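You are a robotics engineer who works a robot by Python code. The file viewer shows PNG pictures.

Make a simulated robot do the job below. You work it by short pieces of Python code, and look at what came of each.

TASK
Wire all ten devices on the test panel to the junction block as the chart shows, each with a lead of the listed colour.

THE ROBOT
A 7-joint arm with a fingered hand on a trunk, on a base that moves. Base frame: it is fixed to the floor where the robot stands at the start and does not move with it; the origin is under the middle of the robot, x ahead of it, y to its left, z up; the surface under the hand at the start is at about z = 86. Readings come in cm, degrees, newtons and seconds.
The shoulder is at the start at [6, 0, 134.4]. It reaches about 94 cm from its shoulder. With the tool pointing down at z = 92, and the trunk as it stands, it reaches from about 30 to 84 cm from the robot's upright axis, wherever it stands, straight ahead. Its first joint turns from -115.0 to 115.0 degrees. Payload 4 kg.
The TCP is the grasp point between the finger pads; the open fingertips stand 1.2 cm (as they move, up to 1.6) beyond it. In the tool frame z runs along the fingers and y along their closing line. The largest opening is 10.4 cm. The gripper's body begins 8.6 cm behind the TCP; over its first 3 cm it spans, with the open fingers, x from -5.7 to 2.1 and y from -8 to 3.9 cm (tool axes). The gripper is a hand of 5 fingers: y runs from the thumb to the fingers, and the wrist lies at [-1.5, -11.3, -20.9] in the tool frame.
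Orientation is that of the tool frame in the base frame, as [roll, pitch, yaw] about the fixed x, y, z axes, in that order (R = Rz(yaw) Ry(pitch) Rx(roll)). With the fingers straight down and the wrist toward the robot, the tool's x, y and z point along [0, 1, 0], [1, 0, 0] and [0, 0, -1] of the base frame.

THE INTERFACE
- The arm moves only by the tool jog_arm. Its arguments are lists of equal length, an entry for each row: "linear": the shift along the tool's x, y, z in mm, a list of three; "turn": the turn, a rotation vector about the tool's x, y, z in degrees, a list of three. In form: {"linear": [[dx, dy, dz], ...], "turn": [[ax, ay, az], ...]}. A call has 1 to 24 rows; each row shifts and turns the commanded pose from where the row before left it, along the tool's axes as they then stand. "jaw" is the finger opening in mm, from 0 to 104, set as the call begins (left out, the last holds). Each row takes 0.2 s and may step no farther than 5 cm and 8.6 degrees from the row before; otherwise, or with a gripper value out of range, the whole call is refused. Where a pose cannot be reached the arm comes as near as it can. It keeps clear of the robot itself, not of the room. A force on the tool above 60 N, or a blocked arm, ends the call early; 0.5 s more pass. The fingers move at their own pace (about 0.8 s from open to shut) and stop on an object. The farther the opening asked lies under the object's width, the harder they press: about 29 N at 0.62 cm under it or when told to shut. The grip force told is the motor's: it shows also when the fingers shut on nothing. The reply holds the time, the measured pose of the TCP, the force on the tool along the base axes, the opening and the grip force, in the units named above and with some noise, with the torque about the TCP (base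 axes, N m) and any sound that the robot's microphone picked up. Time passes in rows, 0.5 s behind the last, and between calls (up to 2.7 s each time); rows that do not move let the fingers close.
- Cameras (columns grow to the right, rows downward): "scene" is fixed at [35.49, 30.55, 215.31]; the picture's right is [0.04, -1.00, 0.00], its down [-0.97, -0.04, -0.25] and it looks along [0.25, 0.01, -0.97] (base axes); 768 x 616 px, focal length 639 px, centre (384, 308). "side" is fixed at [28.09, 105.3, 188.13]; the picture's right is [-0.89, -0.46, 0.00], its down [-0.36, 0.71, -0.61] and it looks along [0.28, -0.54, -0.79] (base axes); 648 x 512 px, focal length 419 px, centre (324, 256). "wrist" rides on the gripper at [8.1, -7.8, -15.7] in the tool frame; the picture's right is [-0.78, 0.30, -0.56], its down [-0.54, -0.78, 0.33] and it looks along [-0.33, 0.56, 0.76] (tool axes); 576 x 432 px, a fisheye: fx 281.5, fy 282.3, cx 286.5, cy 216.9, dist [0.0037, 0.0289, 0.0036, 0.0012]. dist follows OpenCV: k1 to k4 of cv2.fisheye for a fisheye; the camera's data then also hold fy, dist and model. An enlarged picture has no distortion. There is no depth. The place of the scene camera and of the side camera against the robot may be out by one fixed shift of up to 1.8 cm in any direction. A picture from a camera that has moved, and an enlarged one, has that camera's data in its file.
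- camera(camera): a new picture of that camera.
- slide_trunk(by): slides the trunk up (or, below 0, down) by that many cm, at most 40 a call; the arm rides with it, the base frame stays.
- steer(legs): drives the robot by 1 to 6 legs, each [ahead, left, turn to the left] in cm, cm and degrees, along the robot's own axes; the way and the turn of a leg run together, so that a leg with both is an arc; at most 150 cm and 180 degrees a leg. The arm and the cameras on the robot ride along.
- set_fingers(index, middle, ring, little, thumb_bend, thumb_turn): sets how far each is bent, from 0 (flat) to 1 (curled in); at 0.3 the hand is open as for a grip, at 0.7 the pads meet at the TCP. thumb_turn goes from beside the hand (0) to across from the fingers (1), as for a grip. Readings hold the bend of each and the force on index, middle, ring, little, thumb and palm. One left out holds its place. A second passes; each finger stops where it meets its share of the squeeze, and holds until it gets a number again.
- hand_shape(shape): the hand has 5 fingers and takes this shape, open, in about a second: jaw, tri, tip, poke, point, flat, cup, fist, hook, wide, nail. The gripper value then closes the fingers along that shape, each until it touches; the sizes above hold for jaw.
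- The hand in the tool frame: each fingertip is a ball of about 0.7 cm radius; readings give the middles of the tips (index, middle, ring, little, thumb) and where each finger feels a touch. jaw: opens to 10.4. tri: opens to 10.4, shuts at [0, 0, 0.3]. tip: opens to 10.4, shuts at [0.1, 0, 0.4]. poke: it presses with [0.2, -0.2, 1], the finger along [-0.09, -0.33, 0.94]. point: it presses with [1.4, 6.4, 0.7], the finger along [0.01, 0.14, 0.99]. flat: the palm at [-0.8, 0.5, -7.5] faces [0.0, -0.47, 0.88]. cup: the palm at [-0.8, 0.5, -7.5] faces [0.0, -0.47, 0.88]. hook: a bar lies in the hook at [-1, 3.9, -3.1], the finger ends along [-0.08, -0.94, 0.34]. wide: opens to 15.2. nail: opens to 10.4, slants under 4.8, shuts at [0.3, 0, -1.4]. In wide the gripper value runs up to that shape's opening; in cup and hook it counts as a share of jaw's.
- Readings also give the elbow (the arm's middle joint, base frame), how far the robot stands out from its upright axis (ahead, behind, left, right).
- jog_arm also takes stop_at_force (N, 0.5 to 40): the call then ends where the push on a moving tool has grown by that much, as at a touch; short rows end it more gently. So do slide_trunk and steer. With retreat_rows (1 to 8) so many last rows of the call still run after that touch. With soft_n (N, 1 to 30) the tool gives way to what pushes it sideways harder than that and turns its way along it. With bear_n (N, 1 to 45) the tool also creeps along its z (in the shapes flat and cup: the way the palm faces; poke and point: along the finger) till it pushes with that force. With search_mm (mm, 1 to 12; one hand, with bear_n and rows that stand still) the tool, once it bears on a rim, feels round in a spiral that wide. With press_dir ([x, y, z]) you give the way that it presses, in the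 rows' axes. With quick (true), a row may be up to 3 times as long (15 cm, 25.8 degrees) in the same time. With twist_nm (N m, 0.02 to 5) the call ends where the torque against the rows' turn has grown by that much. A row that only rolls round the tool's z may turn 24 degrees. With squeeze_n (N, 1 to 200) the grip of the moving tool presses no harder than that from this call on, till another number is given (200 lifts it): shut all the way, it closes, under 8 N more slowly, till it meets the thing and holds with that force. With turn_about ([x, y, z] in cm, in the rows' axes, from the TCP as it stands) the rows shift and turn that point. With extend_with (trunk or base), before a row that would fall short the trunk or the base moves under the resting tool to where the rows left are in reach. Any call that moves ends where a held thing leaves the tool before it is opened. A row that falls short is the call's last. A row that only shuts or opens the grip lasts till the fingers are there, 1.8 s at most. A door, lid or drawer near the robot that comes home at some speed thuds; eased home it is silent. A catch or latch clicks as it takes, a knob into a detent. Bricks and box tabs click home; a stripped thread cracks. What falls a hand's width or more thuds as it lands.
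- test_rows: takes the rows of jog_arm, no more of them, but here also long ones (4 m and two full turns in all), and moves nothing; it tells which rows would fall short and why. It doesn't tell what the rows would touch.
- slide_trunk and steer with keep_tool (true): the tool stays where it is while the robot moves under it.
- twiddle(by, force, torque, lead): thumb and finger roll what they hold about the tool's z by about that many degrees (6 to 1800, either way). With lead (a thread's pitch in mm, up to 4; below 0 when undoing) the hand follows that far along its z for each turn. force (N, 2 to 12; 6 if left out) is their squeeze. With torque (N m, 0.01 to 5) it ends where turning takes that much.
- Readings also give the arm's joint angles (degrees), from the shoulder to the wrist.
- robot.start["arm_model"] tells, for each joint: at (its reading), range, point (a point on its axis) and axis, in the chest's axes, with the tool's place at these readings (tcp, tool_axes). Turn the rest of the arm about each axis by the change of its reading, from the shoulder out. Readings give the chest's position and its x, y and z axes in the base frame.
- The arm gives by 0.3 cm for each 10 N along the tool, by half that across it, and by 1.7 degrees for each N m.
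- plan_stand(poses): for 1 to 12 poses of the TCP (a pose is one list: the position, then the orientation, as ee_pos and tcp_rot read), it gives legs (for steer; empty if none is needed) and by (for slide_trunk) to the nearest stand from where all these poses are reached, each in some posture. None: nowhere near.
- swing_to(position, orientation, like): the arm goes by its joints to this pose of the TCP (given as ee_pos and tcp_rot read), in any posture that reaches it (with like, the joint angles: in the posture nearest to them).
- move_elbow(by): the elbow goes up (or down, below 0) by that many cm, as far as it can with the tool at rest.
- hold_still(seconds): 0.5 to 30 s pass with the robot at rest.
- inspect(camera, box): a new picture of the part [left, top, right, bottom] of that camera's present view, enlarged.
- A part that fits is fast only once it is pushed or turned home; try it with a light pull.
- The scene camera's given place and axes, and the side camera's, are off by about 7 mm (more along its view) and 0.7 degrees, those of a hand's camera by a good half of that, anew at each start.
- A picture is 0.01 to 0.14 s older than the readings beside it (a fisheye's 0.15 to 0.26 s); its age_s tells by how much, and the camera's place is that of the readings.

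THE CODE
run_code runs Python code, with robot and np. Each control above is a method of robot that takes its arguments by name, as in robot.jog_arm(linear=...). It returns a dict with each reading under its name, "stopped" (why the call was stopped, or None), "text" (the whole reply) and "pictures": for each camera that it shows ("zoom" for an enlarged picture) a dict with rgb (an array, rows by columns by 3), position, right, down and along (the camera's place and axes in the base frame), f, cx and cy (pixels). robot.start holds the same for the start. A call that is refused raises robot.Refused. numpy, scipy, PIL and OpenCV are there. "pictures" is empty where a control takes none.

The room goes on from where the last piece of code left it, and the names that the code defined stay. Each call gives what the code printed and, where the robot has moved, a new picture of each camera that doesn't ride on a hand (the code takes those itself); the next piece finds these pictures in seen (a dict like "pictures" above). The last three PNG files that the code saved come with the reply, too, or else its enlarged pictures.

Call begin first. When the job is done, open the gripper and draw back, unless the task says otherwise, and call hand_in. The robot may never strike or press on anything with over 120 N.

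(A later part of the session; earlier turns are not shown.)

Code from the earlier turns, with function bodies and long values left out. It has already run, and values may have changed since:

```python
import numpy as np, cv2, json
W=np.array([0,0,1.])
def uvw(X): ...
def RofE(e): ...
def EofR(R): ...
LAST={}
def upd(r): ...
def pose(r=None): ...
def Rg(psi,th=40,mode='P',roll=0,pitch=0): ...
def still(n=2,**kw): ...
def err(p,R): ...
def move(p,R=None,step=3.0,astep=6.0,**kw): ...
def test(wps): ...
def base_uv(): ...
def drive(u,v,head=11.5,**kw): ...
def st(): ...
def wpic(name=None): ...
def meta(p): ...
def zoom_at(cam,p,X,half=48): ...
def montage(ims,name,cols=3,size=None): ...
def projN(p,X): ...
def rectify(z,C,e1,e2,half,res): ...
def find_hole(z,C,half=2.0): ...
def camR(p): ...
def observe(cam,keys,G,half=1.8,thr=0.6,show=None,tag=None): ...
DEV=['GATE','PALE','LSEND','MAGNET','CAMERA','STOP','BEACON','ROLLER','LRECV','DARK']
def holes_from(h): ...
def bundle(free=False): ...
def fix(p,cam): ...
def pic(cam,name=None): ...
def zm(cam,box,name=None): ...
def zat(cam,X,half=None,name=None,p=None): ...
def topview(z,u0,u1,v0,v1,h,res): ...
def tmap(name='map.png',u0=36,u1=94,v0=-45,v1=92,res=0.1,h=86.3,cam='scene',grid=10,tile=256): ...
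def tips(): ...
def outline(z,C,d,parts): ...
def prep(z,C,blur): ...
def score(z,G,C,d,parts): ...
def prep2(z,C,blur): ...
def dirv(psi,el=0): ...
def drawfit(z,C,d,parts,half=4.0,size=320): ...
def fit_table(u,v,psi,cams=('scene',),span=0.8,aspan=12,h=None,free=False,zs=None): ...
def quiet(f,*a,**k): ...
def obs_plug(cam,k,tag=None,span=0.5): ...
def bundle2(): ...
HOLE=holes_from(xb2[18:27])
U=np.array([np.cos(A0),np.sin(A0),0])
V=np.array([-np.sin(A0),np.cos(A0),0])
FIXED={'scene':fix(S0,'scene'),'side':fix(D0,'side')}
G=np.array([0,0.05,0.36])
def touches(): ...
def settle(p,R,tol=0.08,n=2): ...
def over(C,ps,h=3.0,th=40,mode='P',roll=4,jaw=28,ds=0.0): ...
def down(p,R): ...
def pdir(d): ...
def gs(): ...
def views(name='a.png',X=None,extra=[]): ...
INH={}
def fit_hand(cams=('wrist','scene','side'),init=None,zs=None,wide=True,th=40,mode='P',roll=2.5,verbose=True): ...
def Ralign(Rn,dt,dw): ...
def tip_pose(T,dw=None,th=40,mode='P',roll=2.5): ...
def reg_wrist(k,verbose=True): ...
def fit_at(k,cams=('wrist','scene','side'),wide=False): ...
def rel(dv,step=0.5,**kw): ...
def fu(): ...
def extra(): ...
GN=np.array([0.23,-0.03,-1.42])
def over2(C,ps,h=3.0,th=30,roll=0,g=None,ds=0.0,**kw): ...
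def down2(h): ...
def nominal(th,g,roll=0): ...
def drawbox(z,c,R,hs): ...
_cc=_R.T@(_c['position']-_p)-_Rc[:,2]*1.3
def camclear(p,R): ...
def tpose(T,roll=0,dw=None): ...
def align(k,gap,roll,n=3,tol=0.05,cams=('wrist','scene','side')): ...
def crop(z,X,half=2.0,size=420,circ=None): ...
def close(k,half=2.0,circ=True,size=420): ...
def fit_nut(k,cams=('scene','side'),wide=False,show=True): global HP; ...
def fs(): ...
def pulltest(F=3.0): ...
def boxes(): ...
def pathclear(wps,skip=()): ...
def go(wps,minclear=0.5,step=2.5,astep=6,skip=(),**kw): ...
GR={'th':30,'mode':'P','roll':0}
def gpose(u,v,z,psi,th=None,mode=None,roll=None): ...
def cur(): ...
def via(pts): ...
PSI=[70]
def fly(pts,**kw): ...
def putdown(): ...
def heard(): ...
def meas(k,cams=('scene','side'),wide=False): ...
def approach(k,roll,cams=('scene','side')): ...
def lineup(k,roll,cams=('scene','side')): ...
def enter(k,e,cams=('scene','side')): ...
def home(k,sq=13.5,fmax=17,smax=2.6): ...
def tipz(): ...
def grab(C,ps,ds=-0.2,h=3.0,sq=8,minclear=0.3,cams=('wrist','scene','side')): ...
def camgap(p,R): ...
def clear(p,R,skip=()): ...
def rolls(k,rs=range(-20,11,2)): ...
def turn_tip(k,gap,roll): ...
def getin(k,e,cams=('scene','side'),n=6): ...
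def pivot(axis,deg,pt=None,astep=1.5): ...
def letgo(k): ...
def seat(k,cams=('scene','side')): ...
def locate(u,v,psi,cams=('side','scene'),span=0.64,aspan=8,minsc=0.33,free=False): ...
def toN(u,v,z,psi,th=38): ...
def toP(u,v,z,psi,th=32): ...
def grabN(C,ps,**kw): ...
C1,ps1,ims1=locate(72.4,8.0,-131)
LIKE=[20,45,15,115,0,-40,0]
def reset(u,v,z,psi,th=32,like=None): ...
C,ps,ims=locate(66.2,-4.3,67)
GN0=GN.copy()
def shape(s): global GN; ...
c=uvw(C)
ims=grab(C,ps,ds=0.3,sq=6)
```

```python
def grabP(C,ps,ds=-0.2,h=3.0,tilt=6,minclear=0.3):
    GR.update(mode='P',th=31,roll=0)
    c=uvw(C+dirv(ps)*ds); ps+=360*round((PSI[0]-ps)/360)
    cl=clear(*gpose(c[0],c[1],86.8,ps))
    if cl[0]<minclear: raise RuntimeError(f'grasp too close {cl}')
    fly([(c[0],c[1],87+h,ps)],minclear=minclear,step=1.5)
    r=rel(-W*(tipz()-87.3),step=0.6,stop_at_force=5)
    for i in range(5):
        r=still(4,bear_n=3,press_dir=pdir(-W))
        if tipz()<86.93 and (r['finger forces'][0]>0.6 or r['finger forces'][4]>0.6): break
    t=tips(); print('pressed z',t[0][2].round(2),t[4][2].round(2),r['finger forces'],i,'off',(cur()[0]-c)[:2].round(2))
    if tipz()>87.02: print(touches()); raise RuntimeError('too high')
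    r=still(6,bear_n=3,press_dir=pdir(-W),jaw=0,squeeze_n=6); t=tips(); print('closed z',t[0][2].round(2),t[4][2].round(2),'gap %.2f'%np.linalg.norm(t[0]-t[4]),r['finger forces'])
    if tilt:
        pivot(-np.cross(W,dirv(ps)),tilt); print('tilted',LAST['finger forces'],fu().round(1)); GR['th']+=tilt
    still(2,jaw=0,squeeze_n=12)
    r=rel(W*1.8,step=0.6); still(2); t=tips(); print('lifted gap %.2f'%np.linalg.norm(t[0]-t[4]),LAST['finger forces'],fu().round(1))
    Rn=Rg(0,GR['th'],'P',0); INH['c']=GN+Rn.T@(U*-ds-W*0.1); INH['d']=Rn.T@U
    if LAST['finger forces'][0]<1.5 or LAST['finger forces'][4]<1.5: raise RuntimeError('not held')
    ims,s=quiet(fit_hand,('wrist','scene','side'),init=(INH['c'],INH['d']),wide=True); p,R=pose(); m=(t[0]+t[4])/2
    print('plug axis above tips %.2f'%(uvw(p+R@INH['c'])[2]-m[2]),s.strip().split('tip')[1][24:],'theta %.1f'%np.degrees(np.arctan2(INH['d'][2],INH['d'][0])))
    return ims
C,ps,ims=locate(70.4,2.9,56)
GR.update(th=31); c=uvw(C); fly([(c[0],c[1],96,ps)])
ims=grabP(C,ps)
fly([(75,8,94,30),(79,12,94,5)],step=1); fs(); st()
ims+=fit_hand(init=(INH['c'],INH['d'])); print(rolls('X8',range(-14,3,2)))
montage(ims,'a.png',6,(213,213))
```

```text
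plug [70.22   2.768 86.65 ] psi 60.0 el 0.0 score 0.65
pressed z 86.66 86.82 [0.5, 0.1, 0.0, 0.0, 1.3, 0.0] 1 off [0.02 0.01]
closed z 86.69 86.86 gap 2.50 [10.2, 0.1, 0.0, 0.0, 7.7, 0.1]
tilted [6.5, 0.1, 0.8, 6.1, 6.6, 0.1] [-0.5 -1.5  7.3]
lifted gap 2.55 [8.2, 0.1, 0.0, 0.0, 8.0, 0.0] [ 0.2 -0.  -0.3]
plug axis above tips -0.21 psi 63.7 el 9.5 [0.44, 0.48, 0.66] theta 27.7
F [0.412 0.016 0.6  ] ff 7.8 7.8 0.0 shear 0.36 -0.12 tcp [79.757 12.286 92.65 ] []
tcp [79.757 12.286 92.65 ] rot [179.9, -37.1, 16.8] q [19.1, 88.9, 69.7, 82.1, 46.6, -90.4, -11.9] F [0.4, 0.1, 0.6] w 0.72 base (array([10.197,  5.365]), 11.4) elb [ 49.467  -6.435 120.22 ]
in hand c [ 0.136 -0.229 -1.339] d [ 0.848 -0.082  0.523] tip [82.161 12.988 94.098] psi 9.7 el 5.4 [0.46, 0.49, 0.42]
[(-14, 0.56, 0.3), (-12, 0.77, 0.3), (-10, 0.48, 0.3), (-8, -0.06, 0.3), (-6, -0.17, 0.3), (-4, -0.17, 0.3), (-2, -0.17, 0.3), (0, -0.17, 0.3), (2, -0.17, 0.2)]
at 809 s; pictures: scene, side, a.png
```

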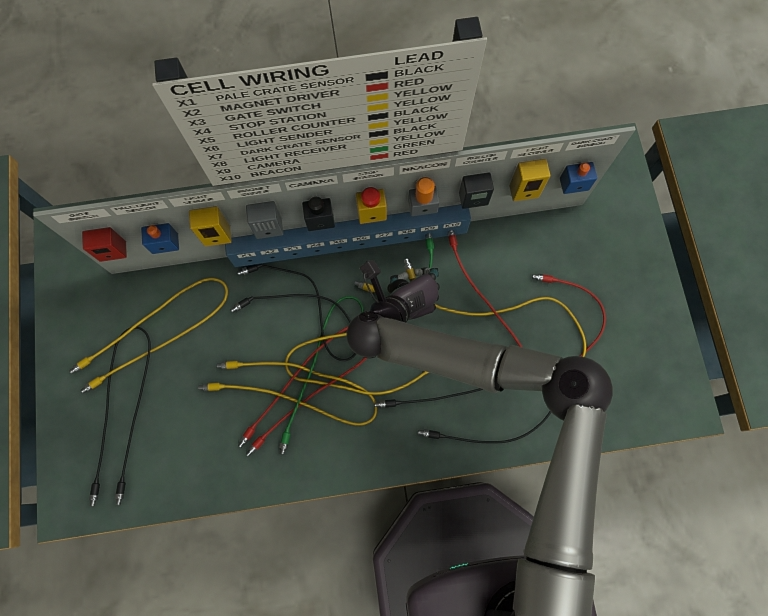

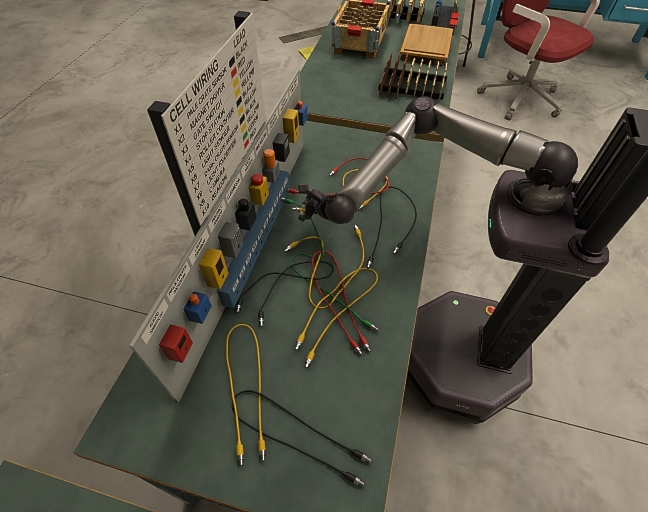

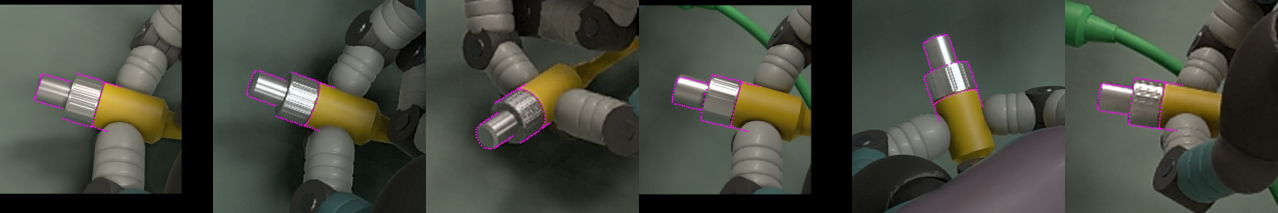

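```python
drive(10,16,keep_tool=True); st()
ims=approach('X8',-12); st(); print(rolls('X8',range(-16,-5,2)))
for i in range(2):
    turn_tip('X8',0.8,-12); e,d,s_,ims2=meas('X8')
    if np.abs(d).max()<1.8: break
ok=getin('X8',e,n=4); print(ok); fs(); e,b,ims3=fit_nut('X8'); print(LAST['ft_torque'])
montage(ims2+ims3+close('X8',size=320),'a.png',7,(182,182))
```

```text
tcp [79.8   12.491 92.5  ] rot [179.9, -37.2, 16.8] q [32.9, 87.2, 67.9, 87.4, 43.8, -82.8, -15.9] F [0.4, -0.2, -0.4] w 0.72 base (array([ 9.587, 16.074]), 11.4) elb [ 45.175  -3.203 121.27 ]
final (0.6, 'thD', 'block') cam: gap to face 0.1, v 21.5..25.4, z 104.6..108.3
  tip-hole [-2.22  0.11  0.24] dir 1.5 2.9 [0.52, 0.65, 0.24]
  in hand [ 0.19  -0.222 -1.194] [ 0.874 -0.093  0.476] F [ 0.065 -0.228 -0.53 ]
tcp [82.822 11.505 90.51 ] rot [165.9, -31.9, 14.7] q [19.0, 90.8, 63.4, 66.8, 47.3, -91.7, -20.4] F [-0.6, -0.2, -0.1] w 0.72 base (array([ 9.584, 16.064]), 11.4) elb [ 48.609   4.315 119.28 ]
[(-16, -0.35, 0.3), (-14, 0.05, 0.3), (-12, 0.55, 0.3), (-10, 0.27, 0.3), (-8, -0.2, 0.3), (-6, -0.67, 0.3)]
  tip-hole [-0.7  -0.03 -0.09] dir -0.3 -2.3 [0.65, 0.22]
  tip-hole [-0.88  0.04 -0.11] dir 0.2 -2.2 [0.67, 0.2]
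  camera at depth (0.42, 'CAMERA')
  tip-hole [-0.31  0.    0.14] dir -0.2 0.0 [0.61, 0.18]
  tip-hole [-0.21 -0.   -0.01] dir -0.3 -0.6 [0.61, 0.18]
  try 0 F [-3.2 -0.9 -0.7]  tip-hole [ 0.1  -0.   -0.37] dir 0.4 -10.6 [0.5, 0.19]
  tip-hole [-0.24  0.   -0.07] dir -1.9 -12.5 [0.51, 0.18]
  tip-hole [-0.27  0.01 -0.11] dir -1.4 -14.3 [0.5, 0.18]
  tip-hole [-0.28 -0.02  0.03] dir -1.5 -14.0 [0.51, 0.17]
  try 1 F [-4.2  0.5 -0.7]  tip-hole [-0.06  0.1   0.12] dir -1.4 -16.5 [0.34, 0.19]
  tip-hole [-0.66 -0.08  1.02] dir -2.9 -2.8 [0.57, 0.26]
  tip-hole [-0.31  0.25  0.07] dir 1.1 -0.9 [0.5, 0.24]
  tip-hole [-0.3   0.09  0.1 ] dir 2.1 -0.2 [0.51, 0.24]
  tip-hole [-0.3  -0.03 -0.  ] dir 1.2 -1.2 [0.51, 0.24]
  try 2 F [-6.2 -0.1 -0.7]  tip-hole [ 0.07 -0.11 -0.22] dir 1.6 -0.6 [0.28, 0.3]
  tip-hole [-0.37 -0.05  0.04] dir 1.5 -0.7 [0.42, 0.25]
  tip-hole [-0.22  0.07 -0.09] dir 2.4 0.1 [0.39, 0.26]
  tip-hole [-0.26 -0.01  0.03] dir 1.6 -0.6 [0.4, 0.26]
  try 3 F [-3.8 -1.2  0.3]  tip-hole [ 0.07 -0.08 -0.24] dir 0.4 -5.1 [0.29, 0.27]
  tip-hole [-0.24  0.05  0.2 ] dir 0.6 -1.2 [0.38, 0.26]
False
F [ 0.186  0.257 -0.31 ] ff 6.4 6.5 0.0 shear 0.19 0.35 tcp [85.717 11.474 90.19 ] []
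tip-hole [-0.271  0.057  0.408] body [0.027 0.305] dir 0.5 1.8 1.8 [0.35, 0.21]
[0.01, 0.01, 0.02]
at 853 s; pictures: scene, side, a.png
```

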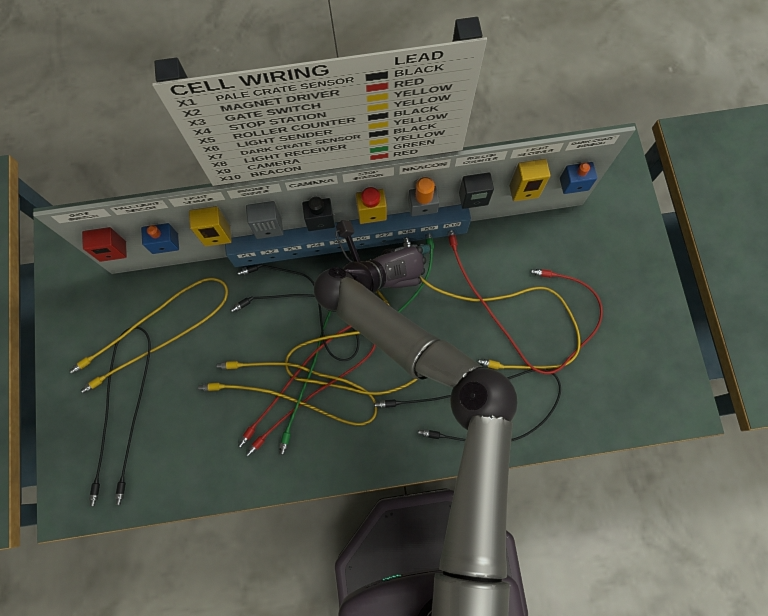

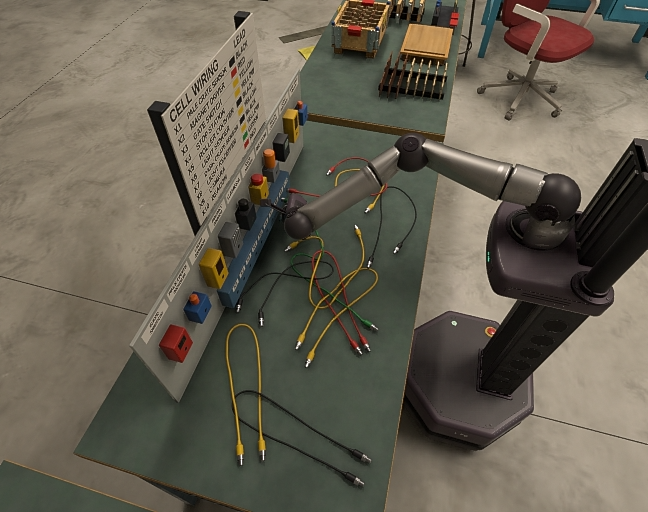

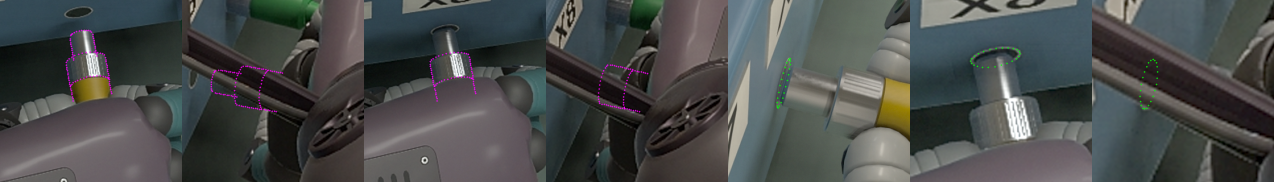

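```python
rel(-U*1.2,step=0.3); still(3); gs()
p,R=pose(); INH['c']=GN+np.array([-0.3,-0.15,-0.1]); INH['d']=R.T@U
e,d,s_,ims=meas('X8',('wrist','scene'),wide=True); print(INH,camgap(p,R))
X=HOLE['X8']-U*3
montage([zat('wrist',X,half=70)['rgb'],crop(zat('scene',X),X,5),crop(zat('side',X),X,5)]+ims,'a.png',3,(426,426))
```

```text
t 854.4 w 0.48 ff [6.3, 0.0, 0.0, 0.1, 6.4, 0.1] tips [0.41, 0.91, -1.27] [0.12, -1.35, -1.6] ['touch: [[0.27, 0.67, -1.33], -, -, -, [0.27, -0.78, -1.49]]'] F [-0.18, 0.07, 0.05]
  tip-hole [-1.31  0.04 -0.19] dir 1.2 2.1 [0.41, 0.47]
{'c': array([-0.432, -0.127, -1.752]), 'd': array([ 0.874, -0.113,  0.472])} (1.98, 'STOP')
at 854 s; pictures: scene, side, a.png
```

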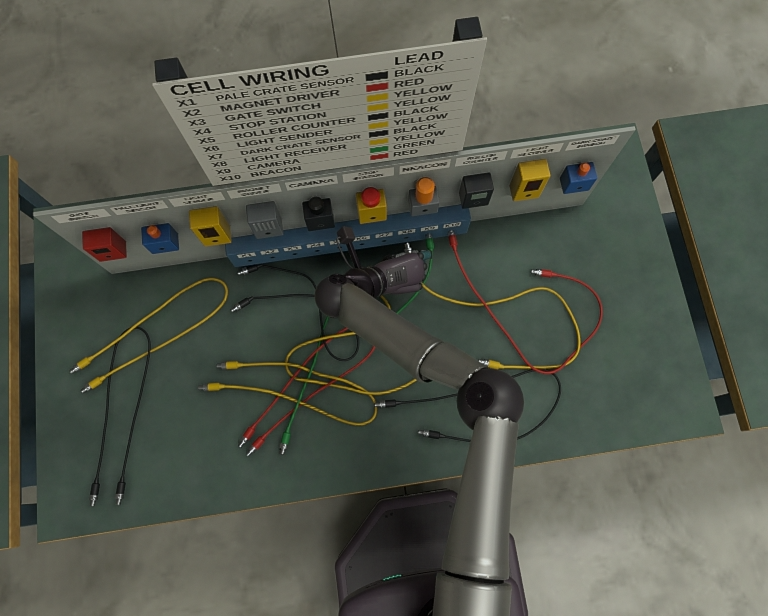

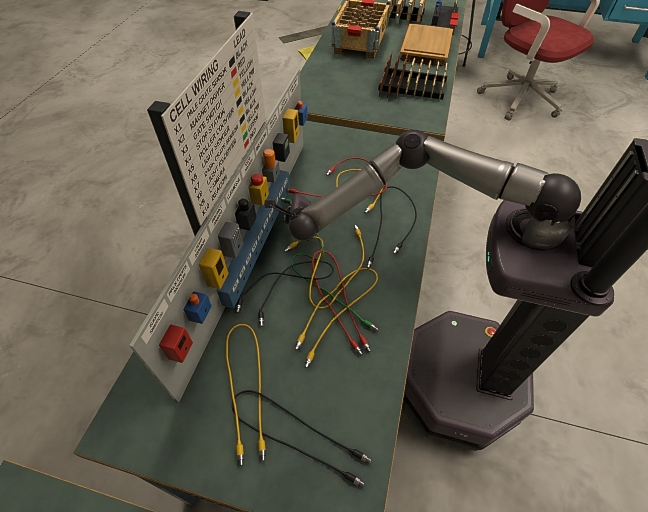

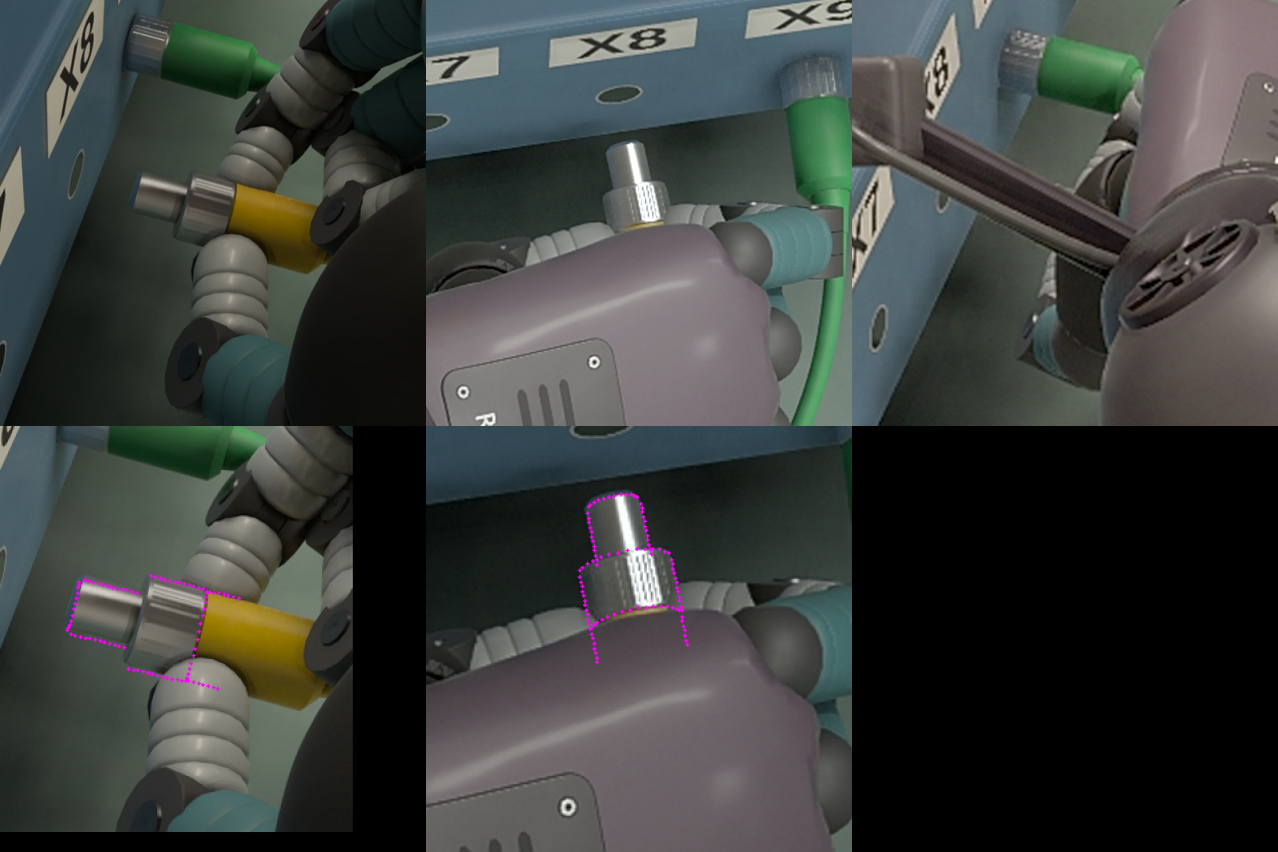

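```python
rel(-U*3+W*2,step=0.8); GR.update(th=31); PSI[0]=0
fly([(76,9,93,25),(72.5,5,90,50)],step=1); putdown()
fly([(58,-12,102,70)]); r=upd(robot.move_elbow(by=20)); st()
def segdist(p0,p1,q0,q1):
    t=np.linspace(0,1,12)[:,None]; Q=q0+(q1-q0)*t; d=(p1-p0)/np.linalg.norm(p1-p0); s=np.clip((Q-p0)@d,0,None)
    return np.linalg.norm(Q-p0-s[:,None]*d,axis=1).min()
OCC=[(_cc,_cc,1.8),(_cc,np.array([1.0,-9.0,-17.5]),0.9),(np.array([-1.5,-11.3,-20.9]),np.array([-1.5,-7,-15.2]),4.3),(np.array([-1.0,-6,-14]),np.array([-0.6,1,-10.3]),2.3),(np.array([0,-4,-10.]),np.array([0,-4.5,-5.5]),1.6)]
def sight(cam,p,R,X):
    return min(segdist(X,FIXED[cam]['position'],p+R@a,p+R@b)-r_ for a,b,r_ in OCC)
INH['c']=GN+np.array([0.1,-0.15,0.2]); INH['d']=np.array([0.875,-0.04,0.482])
for k in ['X10','X9','X8','X7','X6','X5','X4','X3','X2','X1']+DEV:
    print(k,[(r_,round(min(sight('side',*tpose(HOLE[k]-U*0.3,r_),HOLE[k]-U*s) for s in (0.3,2)),1)) for r_ in (-25,-20,-15,-12,-7,-3,0,3,7,15)])
```

```text
STOPPED: stopped in row 8: the force on the tool changed by as much as was aske
put at (array([72.498,  4.868, 86.928]), np.float64(49.89346734544925))
tcp [ 58.656 -11.361 100.87 ] rot [179.7, -31.2, 82.2] q [58.0, 41.8, 9.0, 100.8, 69.5, 39.6, -79.3] F [0.5, -0.3, 0.2] w 2.67 base (array([ 9.587, 16.074]), 11.4) elb [ 28.398  -3.868 145.68 ]
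X10 [(-25, np.float64(1.3)), (-20, np.float64(-0.0)), (-15, np.float64(-0.6)), (-12, np.float64(0.3)), (-7, np.float64(0.8)), (-3, np.float64(0.6)), (0, np.float64(0.5)), (3, np.float64(0.4)), (7, np.float64(0.4)), (15, np.float64(0.6))]
X9 [(-25, np.float64(1.7)), (-20, np.float64(0.5)), (-15, np.float64(-0.7)), (-12, np.float64(-0.2)), (-7, np.float64(0.9)), (-3, np.float64(0.7)), (0, np.float64(0.5)), (3, np.float64(0.4)), (7, np.float64(0.4)), (15, np.float64(0.5))]
X8 [(-25, np.float64(2.1)), (-20, np.float64(0.9)), (-15, np.float64(-0.6)), (-12, np.float64(-0.6)), (-7, np.float64(0.9)), (-3, np.float64(0.7)), (0, np.float64(0.6)), (3, np.float64(0.4)), (7, np.float64(0.4)), (15, np.float64(0.4))]
X7 [(-25, np.float64(2.1)), (-20, np.float64(1.5)), (-15, np.float64(-0.1)), (-12, np.float64(-0.7)), (-7, np.float64(0.4)), (-3, np.float64(0.7)), (0, np.float64(0.6)), (3, np.float64(0.5)), (7, np.float64(0.3)), (15, np.float64(0.4))]
X6 [(-25, np.float64(2.2)), (-20, np.float64(1.8)), (-15, np.float64(0.4)), (-12, np.float64(-0.5)), (-7, np.float64(-0.2)), (-3, np.float64(0.8)), (0, np.float64(0.6)), (3, np.float64(0.5)), (7, np.float64(0.3)), (15, np.float64(0.3))]
X5 [(-25, np.float64(2.2)), (-20, np.float64(1.9)), (-15, np.float64(1.0)), (-12, np.float64(0.1)), (-7, np.float64(-0.6)), (-3, np.float64(0.5)), (0, np.float64(0.7)), (3, np.float64(0.5)), (7, np.float64(0.4)), (15, np.float64(0.2))]
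X4 [(-25, np.float64(2.1)), (-20, np.float64(2.0)), (-15, np.float64(1.6)), (-12, np.float64(0.7)), (-7, np.float64(-0.7)), (-3, np.float64(-0.1)), (0, np.float64(0.7)), (3, np.float64(0.6)), (7, np.float64(0.4)), (15, np.float64(0.2))]
X3 [(-25, np.float64(2.0)), (-20, np.float64(2.1)), (-15, np.float64(1.7)), (-12, np.float64(1.3)), (-7, np.float64(-0.2)), (-3, np.float64(-0.7)), (0, np.float64(0.2)), (3, np.float64(0.6)), (7, np.float64(0.4)), (15, np.float64(0.2))]
X2 [(-25, np.float64(1.9)), (-20, np.float64(2.0)), (-15, np.float64(1.8)), (-12, np.float64(1.5)), (-7, np.float64(0.4)), (-3, np.float64(-0.8)), (0, np.float64(-0.4)), (3, np.float64(0.5)), (7, np.float64(0.5)), (15, np.float64(0.2))]
X1 [(-25, np.float64(1.8)), (-20, np.float64(1.9)), (-15, np.float64(1.9)), (-12, np.float64(1.7)), (-7, np.float64(1.1)), (-3, np.float64(-0.2)), (0, np.float64(-0.7)), (3, np.float64(-0.1)), (7, np.float64(0.5)), (15, np.float64(0.2))]
GATE [(-25, np.float64(1.0)), (-20, np.float64(1.1)), (-15, np.float64(1.1)), (-12, np.float64(1.1)), (-7, np.float64(1.1)), (-3, np.float64(0.9)), (0, np.float64(0.4)), (3, np.float64(-0.0)), (7, np.float64(-0.4)), (15, np.float64(-0.8))]
PALE [(-25, np.float64(1.2)), (-20, np.float64(1.3)), (-15, np.float64(1.3)), (-12, np.float64(1.3)), (-7, np.float64(0.8)), (-3, np.float64(0.2)), (0, np.float64(-0.1)), (3, np.float64(-0.6)), (7, np.float64(-0.5)), (15, np.float64(-0.1))]
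LSEND [(-25, np.float64(1.4)), (-20, np.float64(1.5)), (-15, np.float64(1.4)), (-12, np.float64(1.0)), (-7, np.float64(0.3)), (-3, np.float64(-0.4)), (0, np.float64(-0.5)), (3, np.float64(-0.2)), (7, np.float64(-0.0)), (15, np.float64(-0.1))]
MAGNET [(-25, np.float64(1.7)), (-20, np.float64(1.6)), (-15, np.float64(1.0)), (-12, np.float64(0.6)), (-7, np.float64(-0.8)), (-3, np.float64(-0.2)), (0, np.float64(0.2)), (3, np.float64(0.3)), (7, np.float64(0.1)), (15, np.float64(-0.1))]
CAMERA [(-25, np.float64(1.9)), (-20, np.float64(1.3)), (-15, np.float64(0.3)), (-12, np.float64(-0.6)), (-7, np.float64(-0.0)), (-3, np.float64(0.5)), (0, np.float64(0.4)), (3, np.float64(0.2)), (7, np.float64(0.1)), (15, np.float64(0.1))]
STOP [(-25, np.float64(1.7)), (-20, np.float64(0.6)), (-15, np.float64(-0.8)), (-12, np.float64(-0.3)), (-7, np.float64(0.6)), (-3, np.float64(0.4)), (0, np.float64(0.3)), (3, np.float64(0.2)), (7, np.float64(0.1)), (15, np.float64(0.3))]
BEACON [(-25, np.float64(1.0)), (-20, np.float64(-0.5)), (-15, np.float64(-0.1)), (-12, np.float64(0.8)), (-7, np.float64(0.6)), (-3, np.float64(0.4)), (0, np.float64(0.3)), (3, np.float64(0.2)), (7, np.float64(0.3)), (15, np.float64(0.6))]
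ROLLER [(-25, np.float64(0.0)), (-20, np.float64(-0.6)), (-15, np.float64(0.9)), (-12, np.float64(0.7)), (-7, np.float64(0.5)), (-3, np.float64(0.4)), (0, np.float64(0.3)), (3, np.float64(0.4)), (7, np.float64(0.4)), (15, np.float64(0.8))]
LRECV [(-25, np.float64(-0.6)), (-20, np.float64(0.2)), (-15, np.float64(0.9)), (-12, np.float64(0.7)), (-7, np.float64(0.5)), (-3, np.float64(0.4)), (0, np.float64(0.4)), (3, np.float64(0.5)), (7, np.float64(0.6)), (15, np.float64(1.1))]
DARK [(-25, np.float64(-0.4)), (-20, np.float64(1.0)), (-15, np.float64(0.8)), (-12, np.float64(0.7)), (-7, np.float64(0.6)), (-3, np.float64(0.5)), (0, np.float64(0.6)), (3, np.float64(0.6)), (7, np.float64(0.8)), (15, np.float64(1.3))]
at 871 s; pictures: scene, side
```

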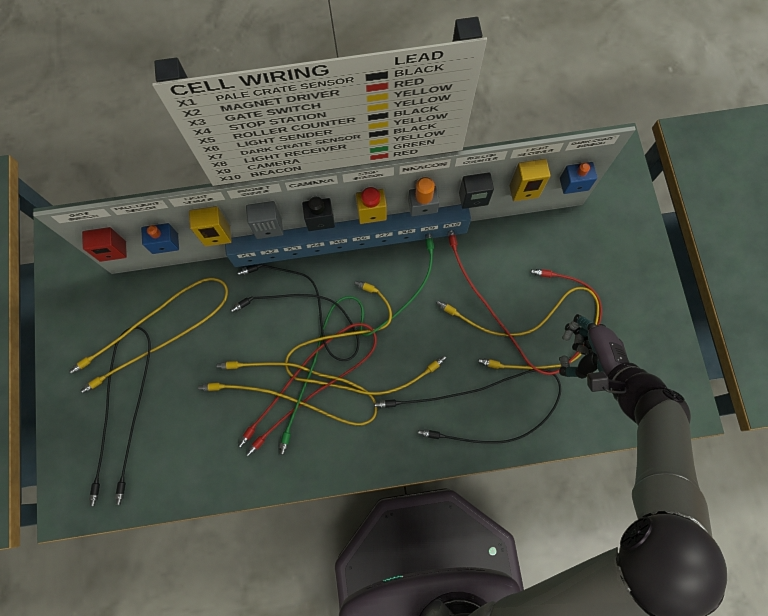

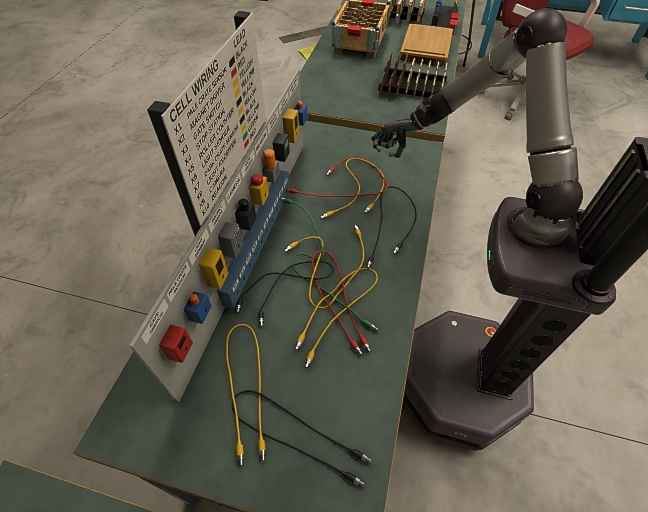

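```python
def measure(k,cams=('scene','side'),wide=False):
    e,d,sc_,ims=meas(k,cams,wide)
    if min(sc_)<0.25: montage(ims,'a.png',3); raise RuntimeError('a camera does not see the plug')
    return e,d,ims
def creep_in(k,roll,cams=('scene','side'),tries=3):
    for i in range(3):
        turn_tip(k,1.5,roll); e,d,ims=measure(k,cams)
        if np.abs(d).max()<2.0: break
    for t in range(tries):
        p,R=pose(); cg=camgap(p+U*(0.45-e[0]),R)
        if cg[0]<0.15: raise RuntimeError(f'camera would touch {cg}')
        for gap in (0.9,0.55,0.3,0.12):
            if -e[0]<gap+0.04: continue
            gain=1.0 if np.hypot(e[1],e[2])>0.12 else 0.7
            rel(U*(-gap-e[0])-(V*e[1]+W*e[2])*gain,step=0.12); still(2); e,d,ims=measure(k,cams)
        for j in range(2):
            if np.hypot(e[1],e[2])<0.075: break
            rel(-(V*e[1]+W*e[2])*0.75); still(2); e,d,ims=measure(k,cams)
        rel(U*(0.22-e[0])-(V*e[1]+W*e[2])*0.6,step=0.06); still(4); f=fu(); print(' try',t,'F',f.round(1),end='')
        e,d,sc_,ims=meas(k,cams)
        if (f[0]>-1.3 and e[0]>0.08) or (e[0]>0.19 and np.hypot(e[1],e[2])<0.12):
            rel(U*max(0.4-e[0],0.05),step=0.06); still(4); print(' in: F',fu().round(1)); e,b,ims=fit_nut(k,cams)
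            if e[0]>0.25: return True,ims
        rel(-U*1.2,step=0.3); still(2); e,d,ims=measure(k,cams)
        if np.abs(d).max()>3: turn_tip(k,1.3,roll); e,d,ims=measure(k,cams)
    return False,ims
C,ps,ims=locate(72.5,4.9,52)
reset(62,-4,102,60,th=31)
c=uvw(C); fly([(c[0],c[1],96,ps)])
ims=grabP(C,ps,tilt=0,ds=-0.3)
fly([(75,8,94,30),(79,12,94,5)],step=1); fs(); st()
fit_hand(init=(INH['c'],INH['d']))
ims=approach('X8',-5); st()
ok,ims2=creep_in('X8',-5); print(ok); fs()
montage(ims+ims2+close('X8',size=320),'a.png',8,(160,160))
```

```text
plug [72.47   5.099 86.65 ] psi 49.5 el 0.0 score 0.65
Traceback (most recent call last):
  File "code80", line 29, in <module>
    reset(62,-4,102,60,th=31)
    ~~~~~^^^^^^^^^^^^^^^^^^^^
  File "code75", line 5, in reset
    r=upd(robot.swing_to(position=p.tolist(),orientation=EofR(R).tolist(),like=like or LIKE)); PSI[0]=psi; st()
          ~~~~~~~~~~~~~~^^^^^^^^^^^^^^^^^^^^^^^^^^^^^^^^^^^^^^^^^^^^^^^^^^^^^^^^^^^^^^^^^^^^
Refused: it found no way there; nothing moved
at 871 s; pictures: scene, side, 1593_zoom.png, 1594_zoom.png
```

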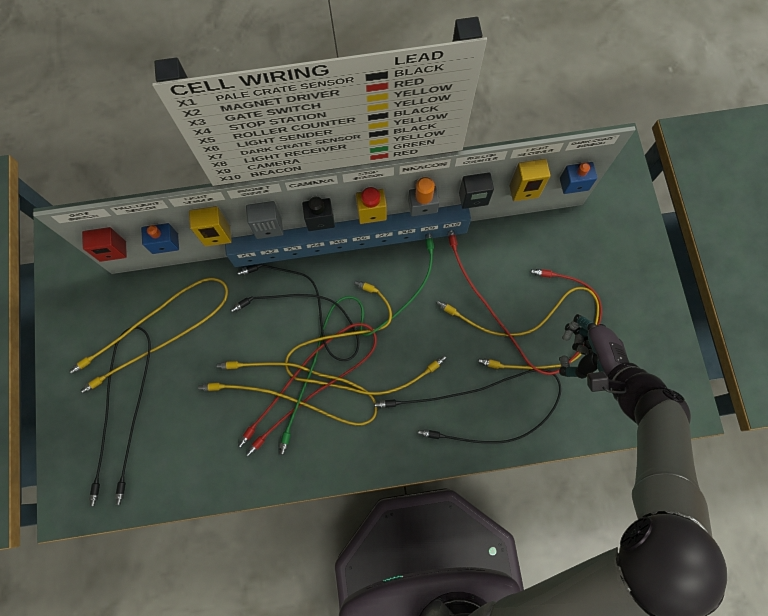

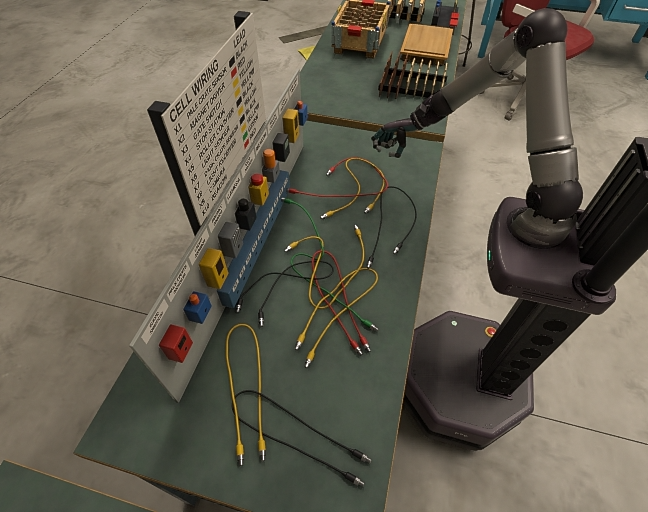

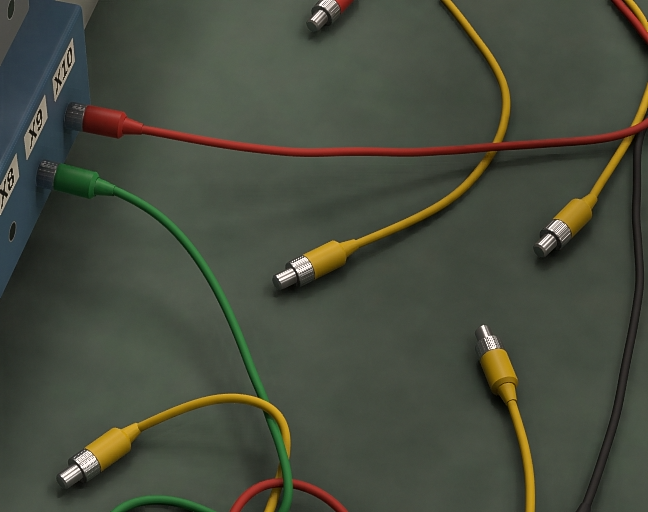

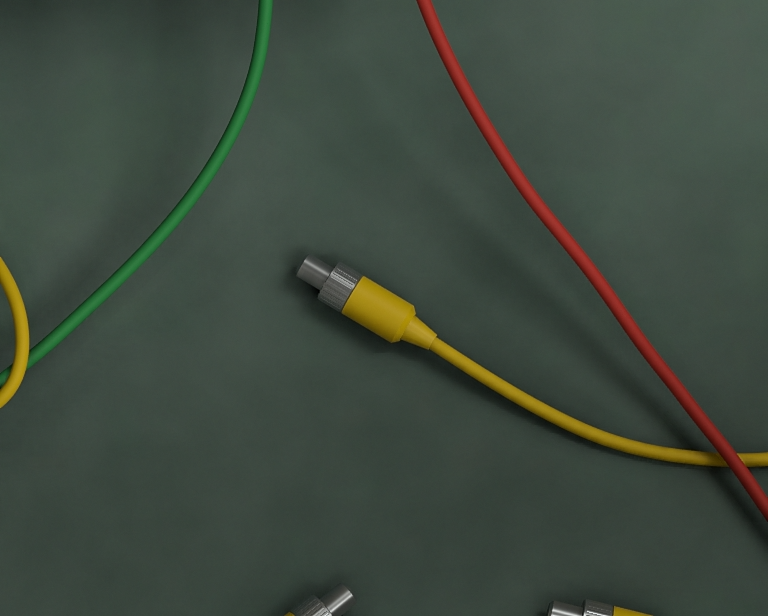

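```python
GR.update(mode='P',th=31); PSI[0]=70
c=uvw(C); fly([(c[0],c[1],96,ps)])
ims=grabP(C,ps,tilt=0,ds=-0.3)
fly([(75,8,94,30),(79,12,94,5)],step=1); fs(); st()
fit_hand(init=(INH['c'],INH['d']))
ims=approach('X8',-5); st()
ok,ims2=creep_in('X8',-5); print(ok); fs()
montage(ims+ims2+close('X8',size=320),'a.png',8,(160,160))
```

```text
pressed z 86.68 86.82 [1.6, 0.1, 0.1, 0.0, 0.6, 0.0] 1 off [-0.37 -0.07]
closed z 86.78 86.72 gap 2.50 [9.4, 0.0, 0.0, 0.0, 9.3, 0.0]
lifted gap 2.53 [7.1, 0.0, 0.1, 0.1, 7.1, 0.0] [-0.2 -0.4 -0.3]
plug axis above tips 0.02 psi 50.5 el -4.4 [0.29, 0.5, 0.51] theta 35.5
F [ 0.306 -0.983 -0.4  ] ff 5.4 5.5 0.0 shear 0.26 -0.19 tcp [79.617 11.906 92.78 ] []
tcp [79.617 11.906 92.78 ] rot [179.9, -30.8, 16.8] q [-33.8, 67.1, -40.6, 84.5, 157.4, -18.3, -42.9] F [0.5, -0.9, -0.4] w 0.86 base (array([ 9.584, 16.064]), 11.4) elb [ 43.036  33.779 132.98 ]
in hand c [ 0.613 -0.28  -0.909] d [ 0.846 -0.056  0.53 ] tip [82.8   12.647 93.803] psi 8.2 el -1.3 [0.51, 0.56, 0.5]
final (0.7, 'inD', 'plugX9') cam: gap to face 1.0, v 19.5..23.5, z 106.1..109.7
  tip-hole [-2.2  -0.04  0.01] dir -0.1 -0.0 [0.58, 0.67, 0.5]
  in hand [ 0.627 -0.164 -0.95 ] [ 0.846 -0.05   0.531] F [-0.286 -0.196 -0.19 ]
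tcp [82.355 11.663 90.36 ] rot [174.0, -32.2, 12.0] q [-30.2, 73.9, -35.8, 71.6, 147.7, -32.8, -29.1] F [0.4, -0.4, 0.3] w 0.86 base (array([ 9.584, 16.064]), 11.4) elb [ 45.175  32.721 129.02 ]
  tip-hole [-1.45  0.01  0.1 ] dir -0.4 1.8 [0.72, 0.51]
  tip-hole [-0.88 -0.05  0.07] dir -0.8 1.4 [0.72, 0.49]
  tip-hole [-0.53  0.07 -0.1 ] dir -0.2 -0.3 [0.71, 0.47]
  tip-hole [-0.28 -0.02  0.04] dir 0.0 0.1 [0.68, 0.47]
  tip-hole [-0.2  -0.04 -0.08] dir -0.4 -0.5 [0.67, 0.48]
  tip-hole [-0.19  0.07  0.01] dir -0.5 -1.2 [0.67, 0.49]
 try 0 F [-1.5 -0.3 -0.6]  tip-hole [ 0.06 -0.06 -0.24] dir -1.6 -7.1 [0.58, 0.39]
  tip-hole [-1.02 -0.05  0.04] dir -0.1 -0.3 [0.73, 0.49]
  tip-hole [-1.01  0.07  0.06] dir 0.0 0.0 [0.72, 0.5]
  tip-hole [-0.45 -0.01 -0.16] dir 0.2 -1.4 [0.7, 0.46]
  tip-hole [-0.25 -0.03  0.03] dir -0.0 -2.0 [0.66, 0.49]
  tip-hole [-0.16 -0.04  0.06] dir -0.2 -1.8 [0.66, 0.48]
 try 1 F [-1.3 -0.5 -0.7]  tip-hole [ 0.05 -0.04 -0.16] dir -1.3 -5.3 [0.58, 0.45]
  tip-hole [-1.01  0.07  0.16] dir 0.9 0.9 [0.72, 0.49]
  tip-hole [-0.94 -0.04 -0.02] dir 1.4 1.1 [0.72, 0.48]
  tip-hole [-0.55  0.03 -0.13] dir 1.2 0.1 [0.71, 0.46]
  tip-hole [-0.35 -0.09 -0.01] dir 1.0 -0.6 [0.68, 0.46]
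  tip-hole [-0.04  0.05 -0.06] dir 1.1 -1.6 [0.6, 0.45]
  tip-hole [-0.04  0.05 -0.06] dir 1.1 -1.5 [0.61, 0.45]
  tip-hole [-0.09 -0.07 -0.07] dir 0.3 -2.8 [0.62, 0.46]
 try 2 F [-1.8 -0.  -0.5]  tip-hole [ 0.12 -0.06 -0.22] dir -0.7 -7.5 [0.55, 0.38]
  tip-hole [-0.91 -0.13  0.1 ] dir 0.3 -0.4 [0.72, 0.49]
False
F [-0.252  0.114 -0.02 ] ff 6.4 6.1 0.0 shear -0.10 0.17 tcp [83.837 11.426 90.6  ] []
at 923 s; pictures: scene, side, a.png
```

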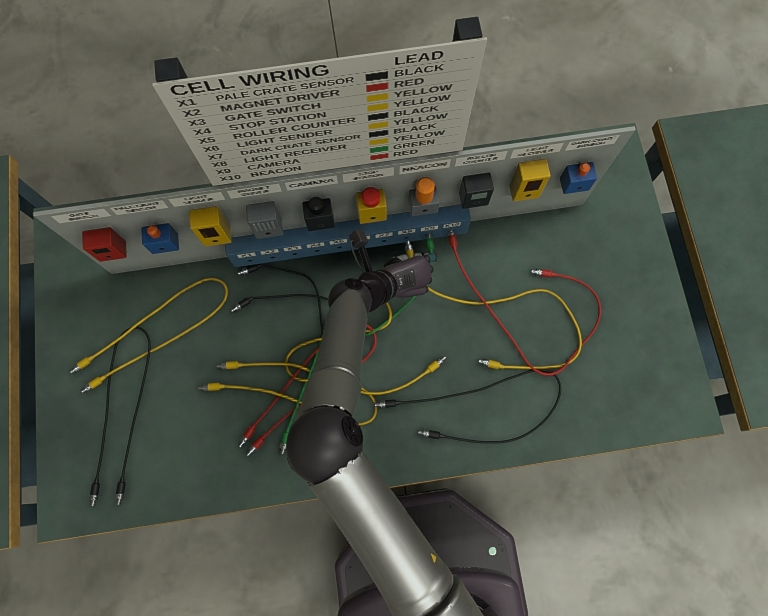

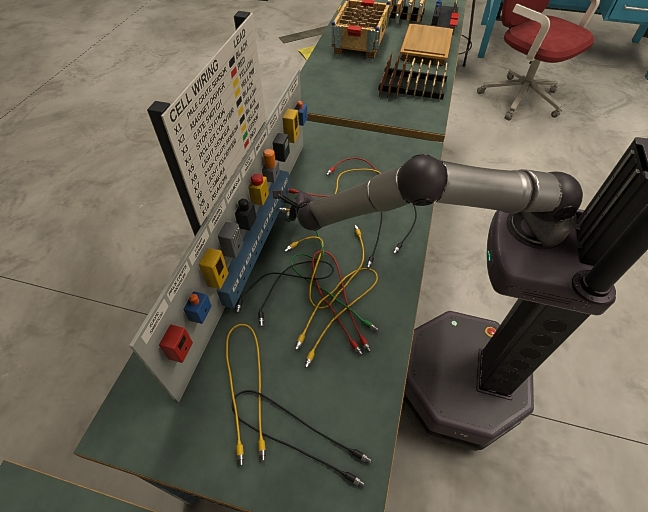

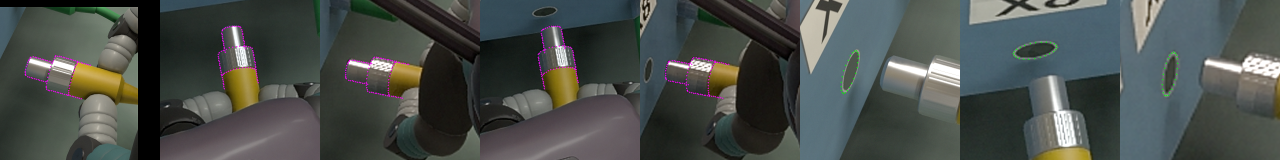

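```python
k='X8'; e,d,ims=measure(k)
for gap in (0.55,0.3,0.15):
    rel(U*(-gap-e[0])-(V*e[1]+W*e[2])*0.7,step=0.12); still(2); e,d,ims=measure(k)
a0=close(k,half=2.2,size=400); c0=dict(INH)
rel(U*(0.25-e[0])-(V*e[1]+W*e[2])*0.6,step=0.06); still(4); fs(); print(LAST['ft_torque'])
a1=close(k,half=2.2,size=400)
INH.update(c0); e,b,ims=fit_nut(k)
montage(a0+a1,'a.png',3)
```

```text
tip-hole [-0.91 -0.14  0.11] dir 0.0 -0.3 [0.73, 0.49]
  tip-hole [-0.56  0.03 -0.  ] dir 0.2 -0.4 [0.71, 0.47]
  tip-hole [-0.36  0.01 -0.  ] dir 0.2 -1.5 [0.67, 0.44]
  tip-hole [-0.14 -0.01  0.01] dir 0.1 -1.6 [0.66, 0.47]
F [-4.913 -0.295 -0.56 ] ff 11.0 10.3 0.0 shear 0.21 0.19 tcp [84.699 11.543 90.43 ] []
[0.03, -0.1, 0.06]
tip-hole [-0.008  0.016 -0.043] body [-0.067  0.088] dir 1.5 -2.4 -2.4 [0.72, 0.47]
at 929 s; pictures: scene, side, a.png
```

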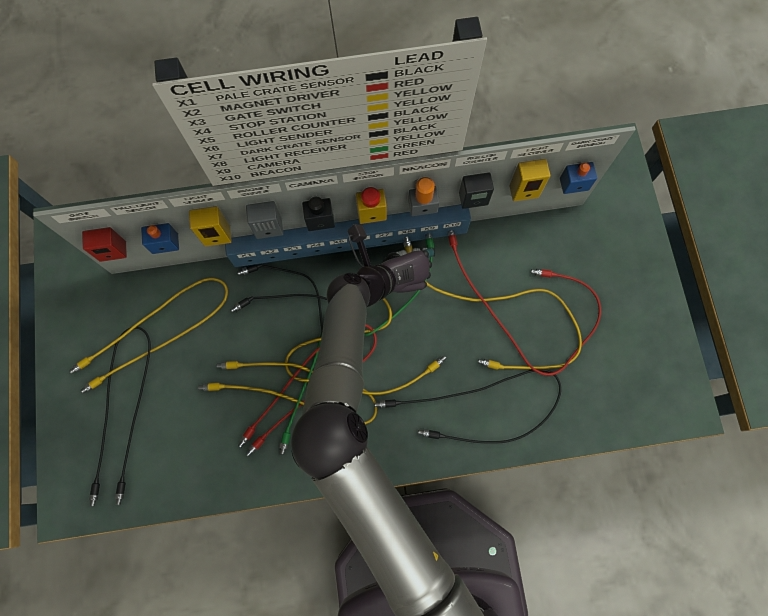

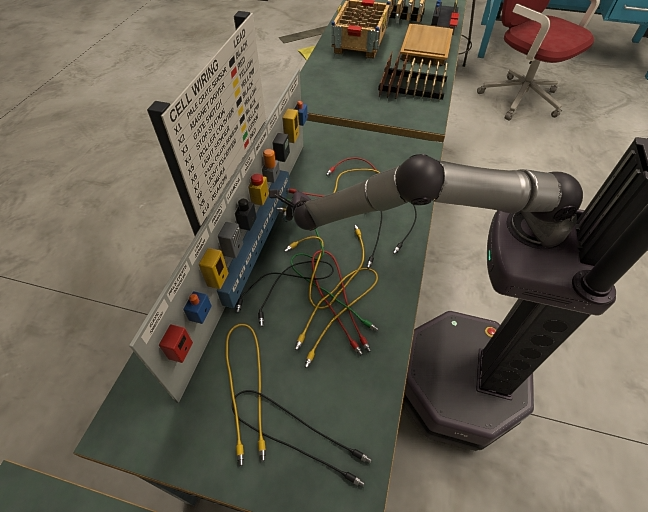

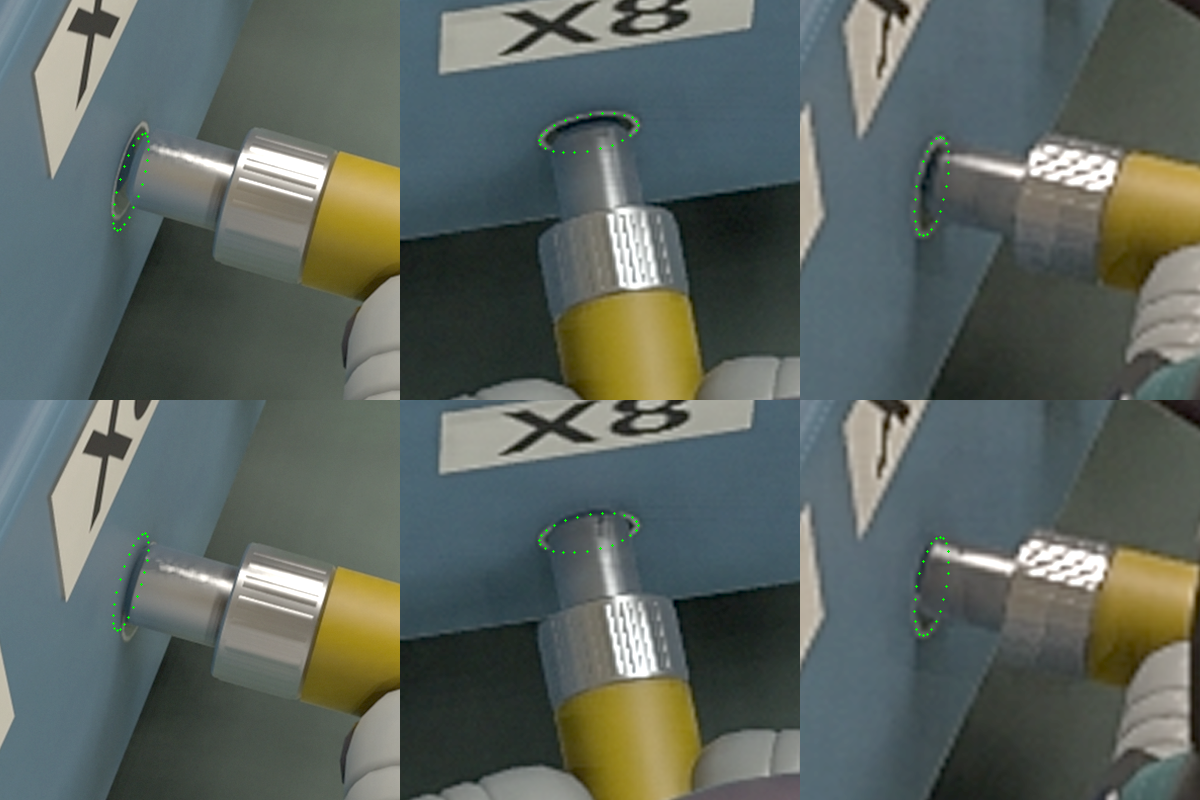

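```python
ims=[]
rel(-U*0.1)
for i in range(4):
    rel(-W*0.08,step=0.04); still(4); fs(); e,b,_=fit_nut(k); ims+=close(k,half=1.6,size=300)[1:]
    if e[0]>0.1: break
montage(ims,'a.png',4)
```

```text
F [-4.311  0.683 -0.78 ] ff 11.4 12.1 0.0 shear 0.12 0.17 tcp [84.668 11.59  90.39 ] []
tip-hole [-0.007  0.012 -0.019] body [-0.029  0.101] dir 0.8 -2.2 -2.2 [0.72, 0.47]
F [-3.443  0.145 -0.86 ] ff 11.6 11.7 0.0 shear 0.12 0.17 tcp [84.686 11.576 90.3  ] []
tip-hole [-0.004 -0.028 -0.066] body [0.025 0.039] dir -1.0 -1.9 -1.9 [0.72, 0.47]
F [-3.043  0.838 -0.72 ] ff 11.7 12.1 0.1 shear 0.12 0.17 tcp [84.68  11.547 90.28 ] []
tip-hole [-0.006 -0.044 -0.084] body [-0.011  0.024] dir -0.6 -2.0 -2.0 [0.72, 0.48]
F [-2.769  0.239 -0.48 ] ff 11.5 11.5 0.0 shear 0.02 0.12 tcp [84.78  11.587 90.3  ] []
tip-hole [ 0.013 -0.044 -0.11 ] body [ 0.028 -0.071] dir -1.3 -0.7 -0.7 [0.7, 0.46]
at 936 s; pictures: scene, side, a.png
```

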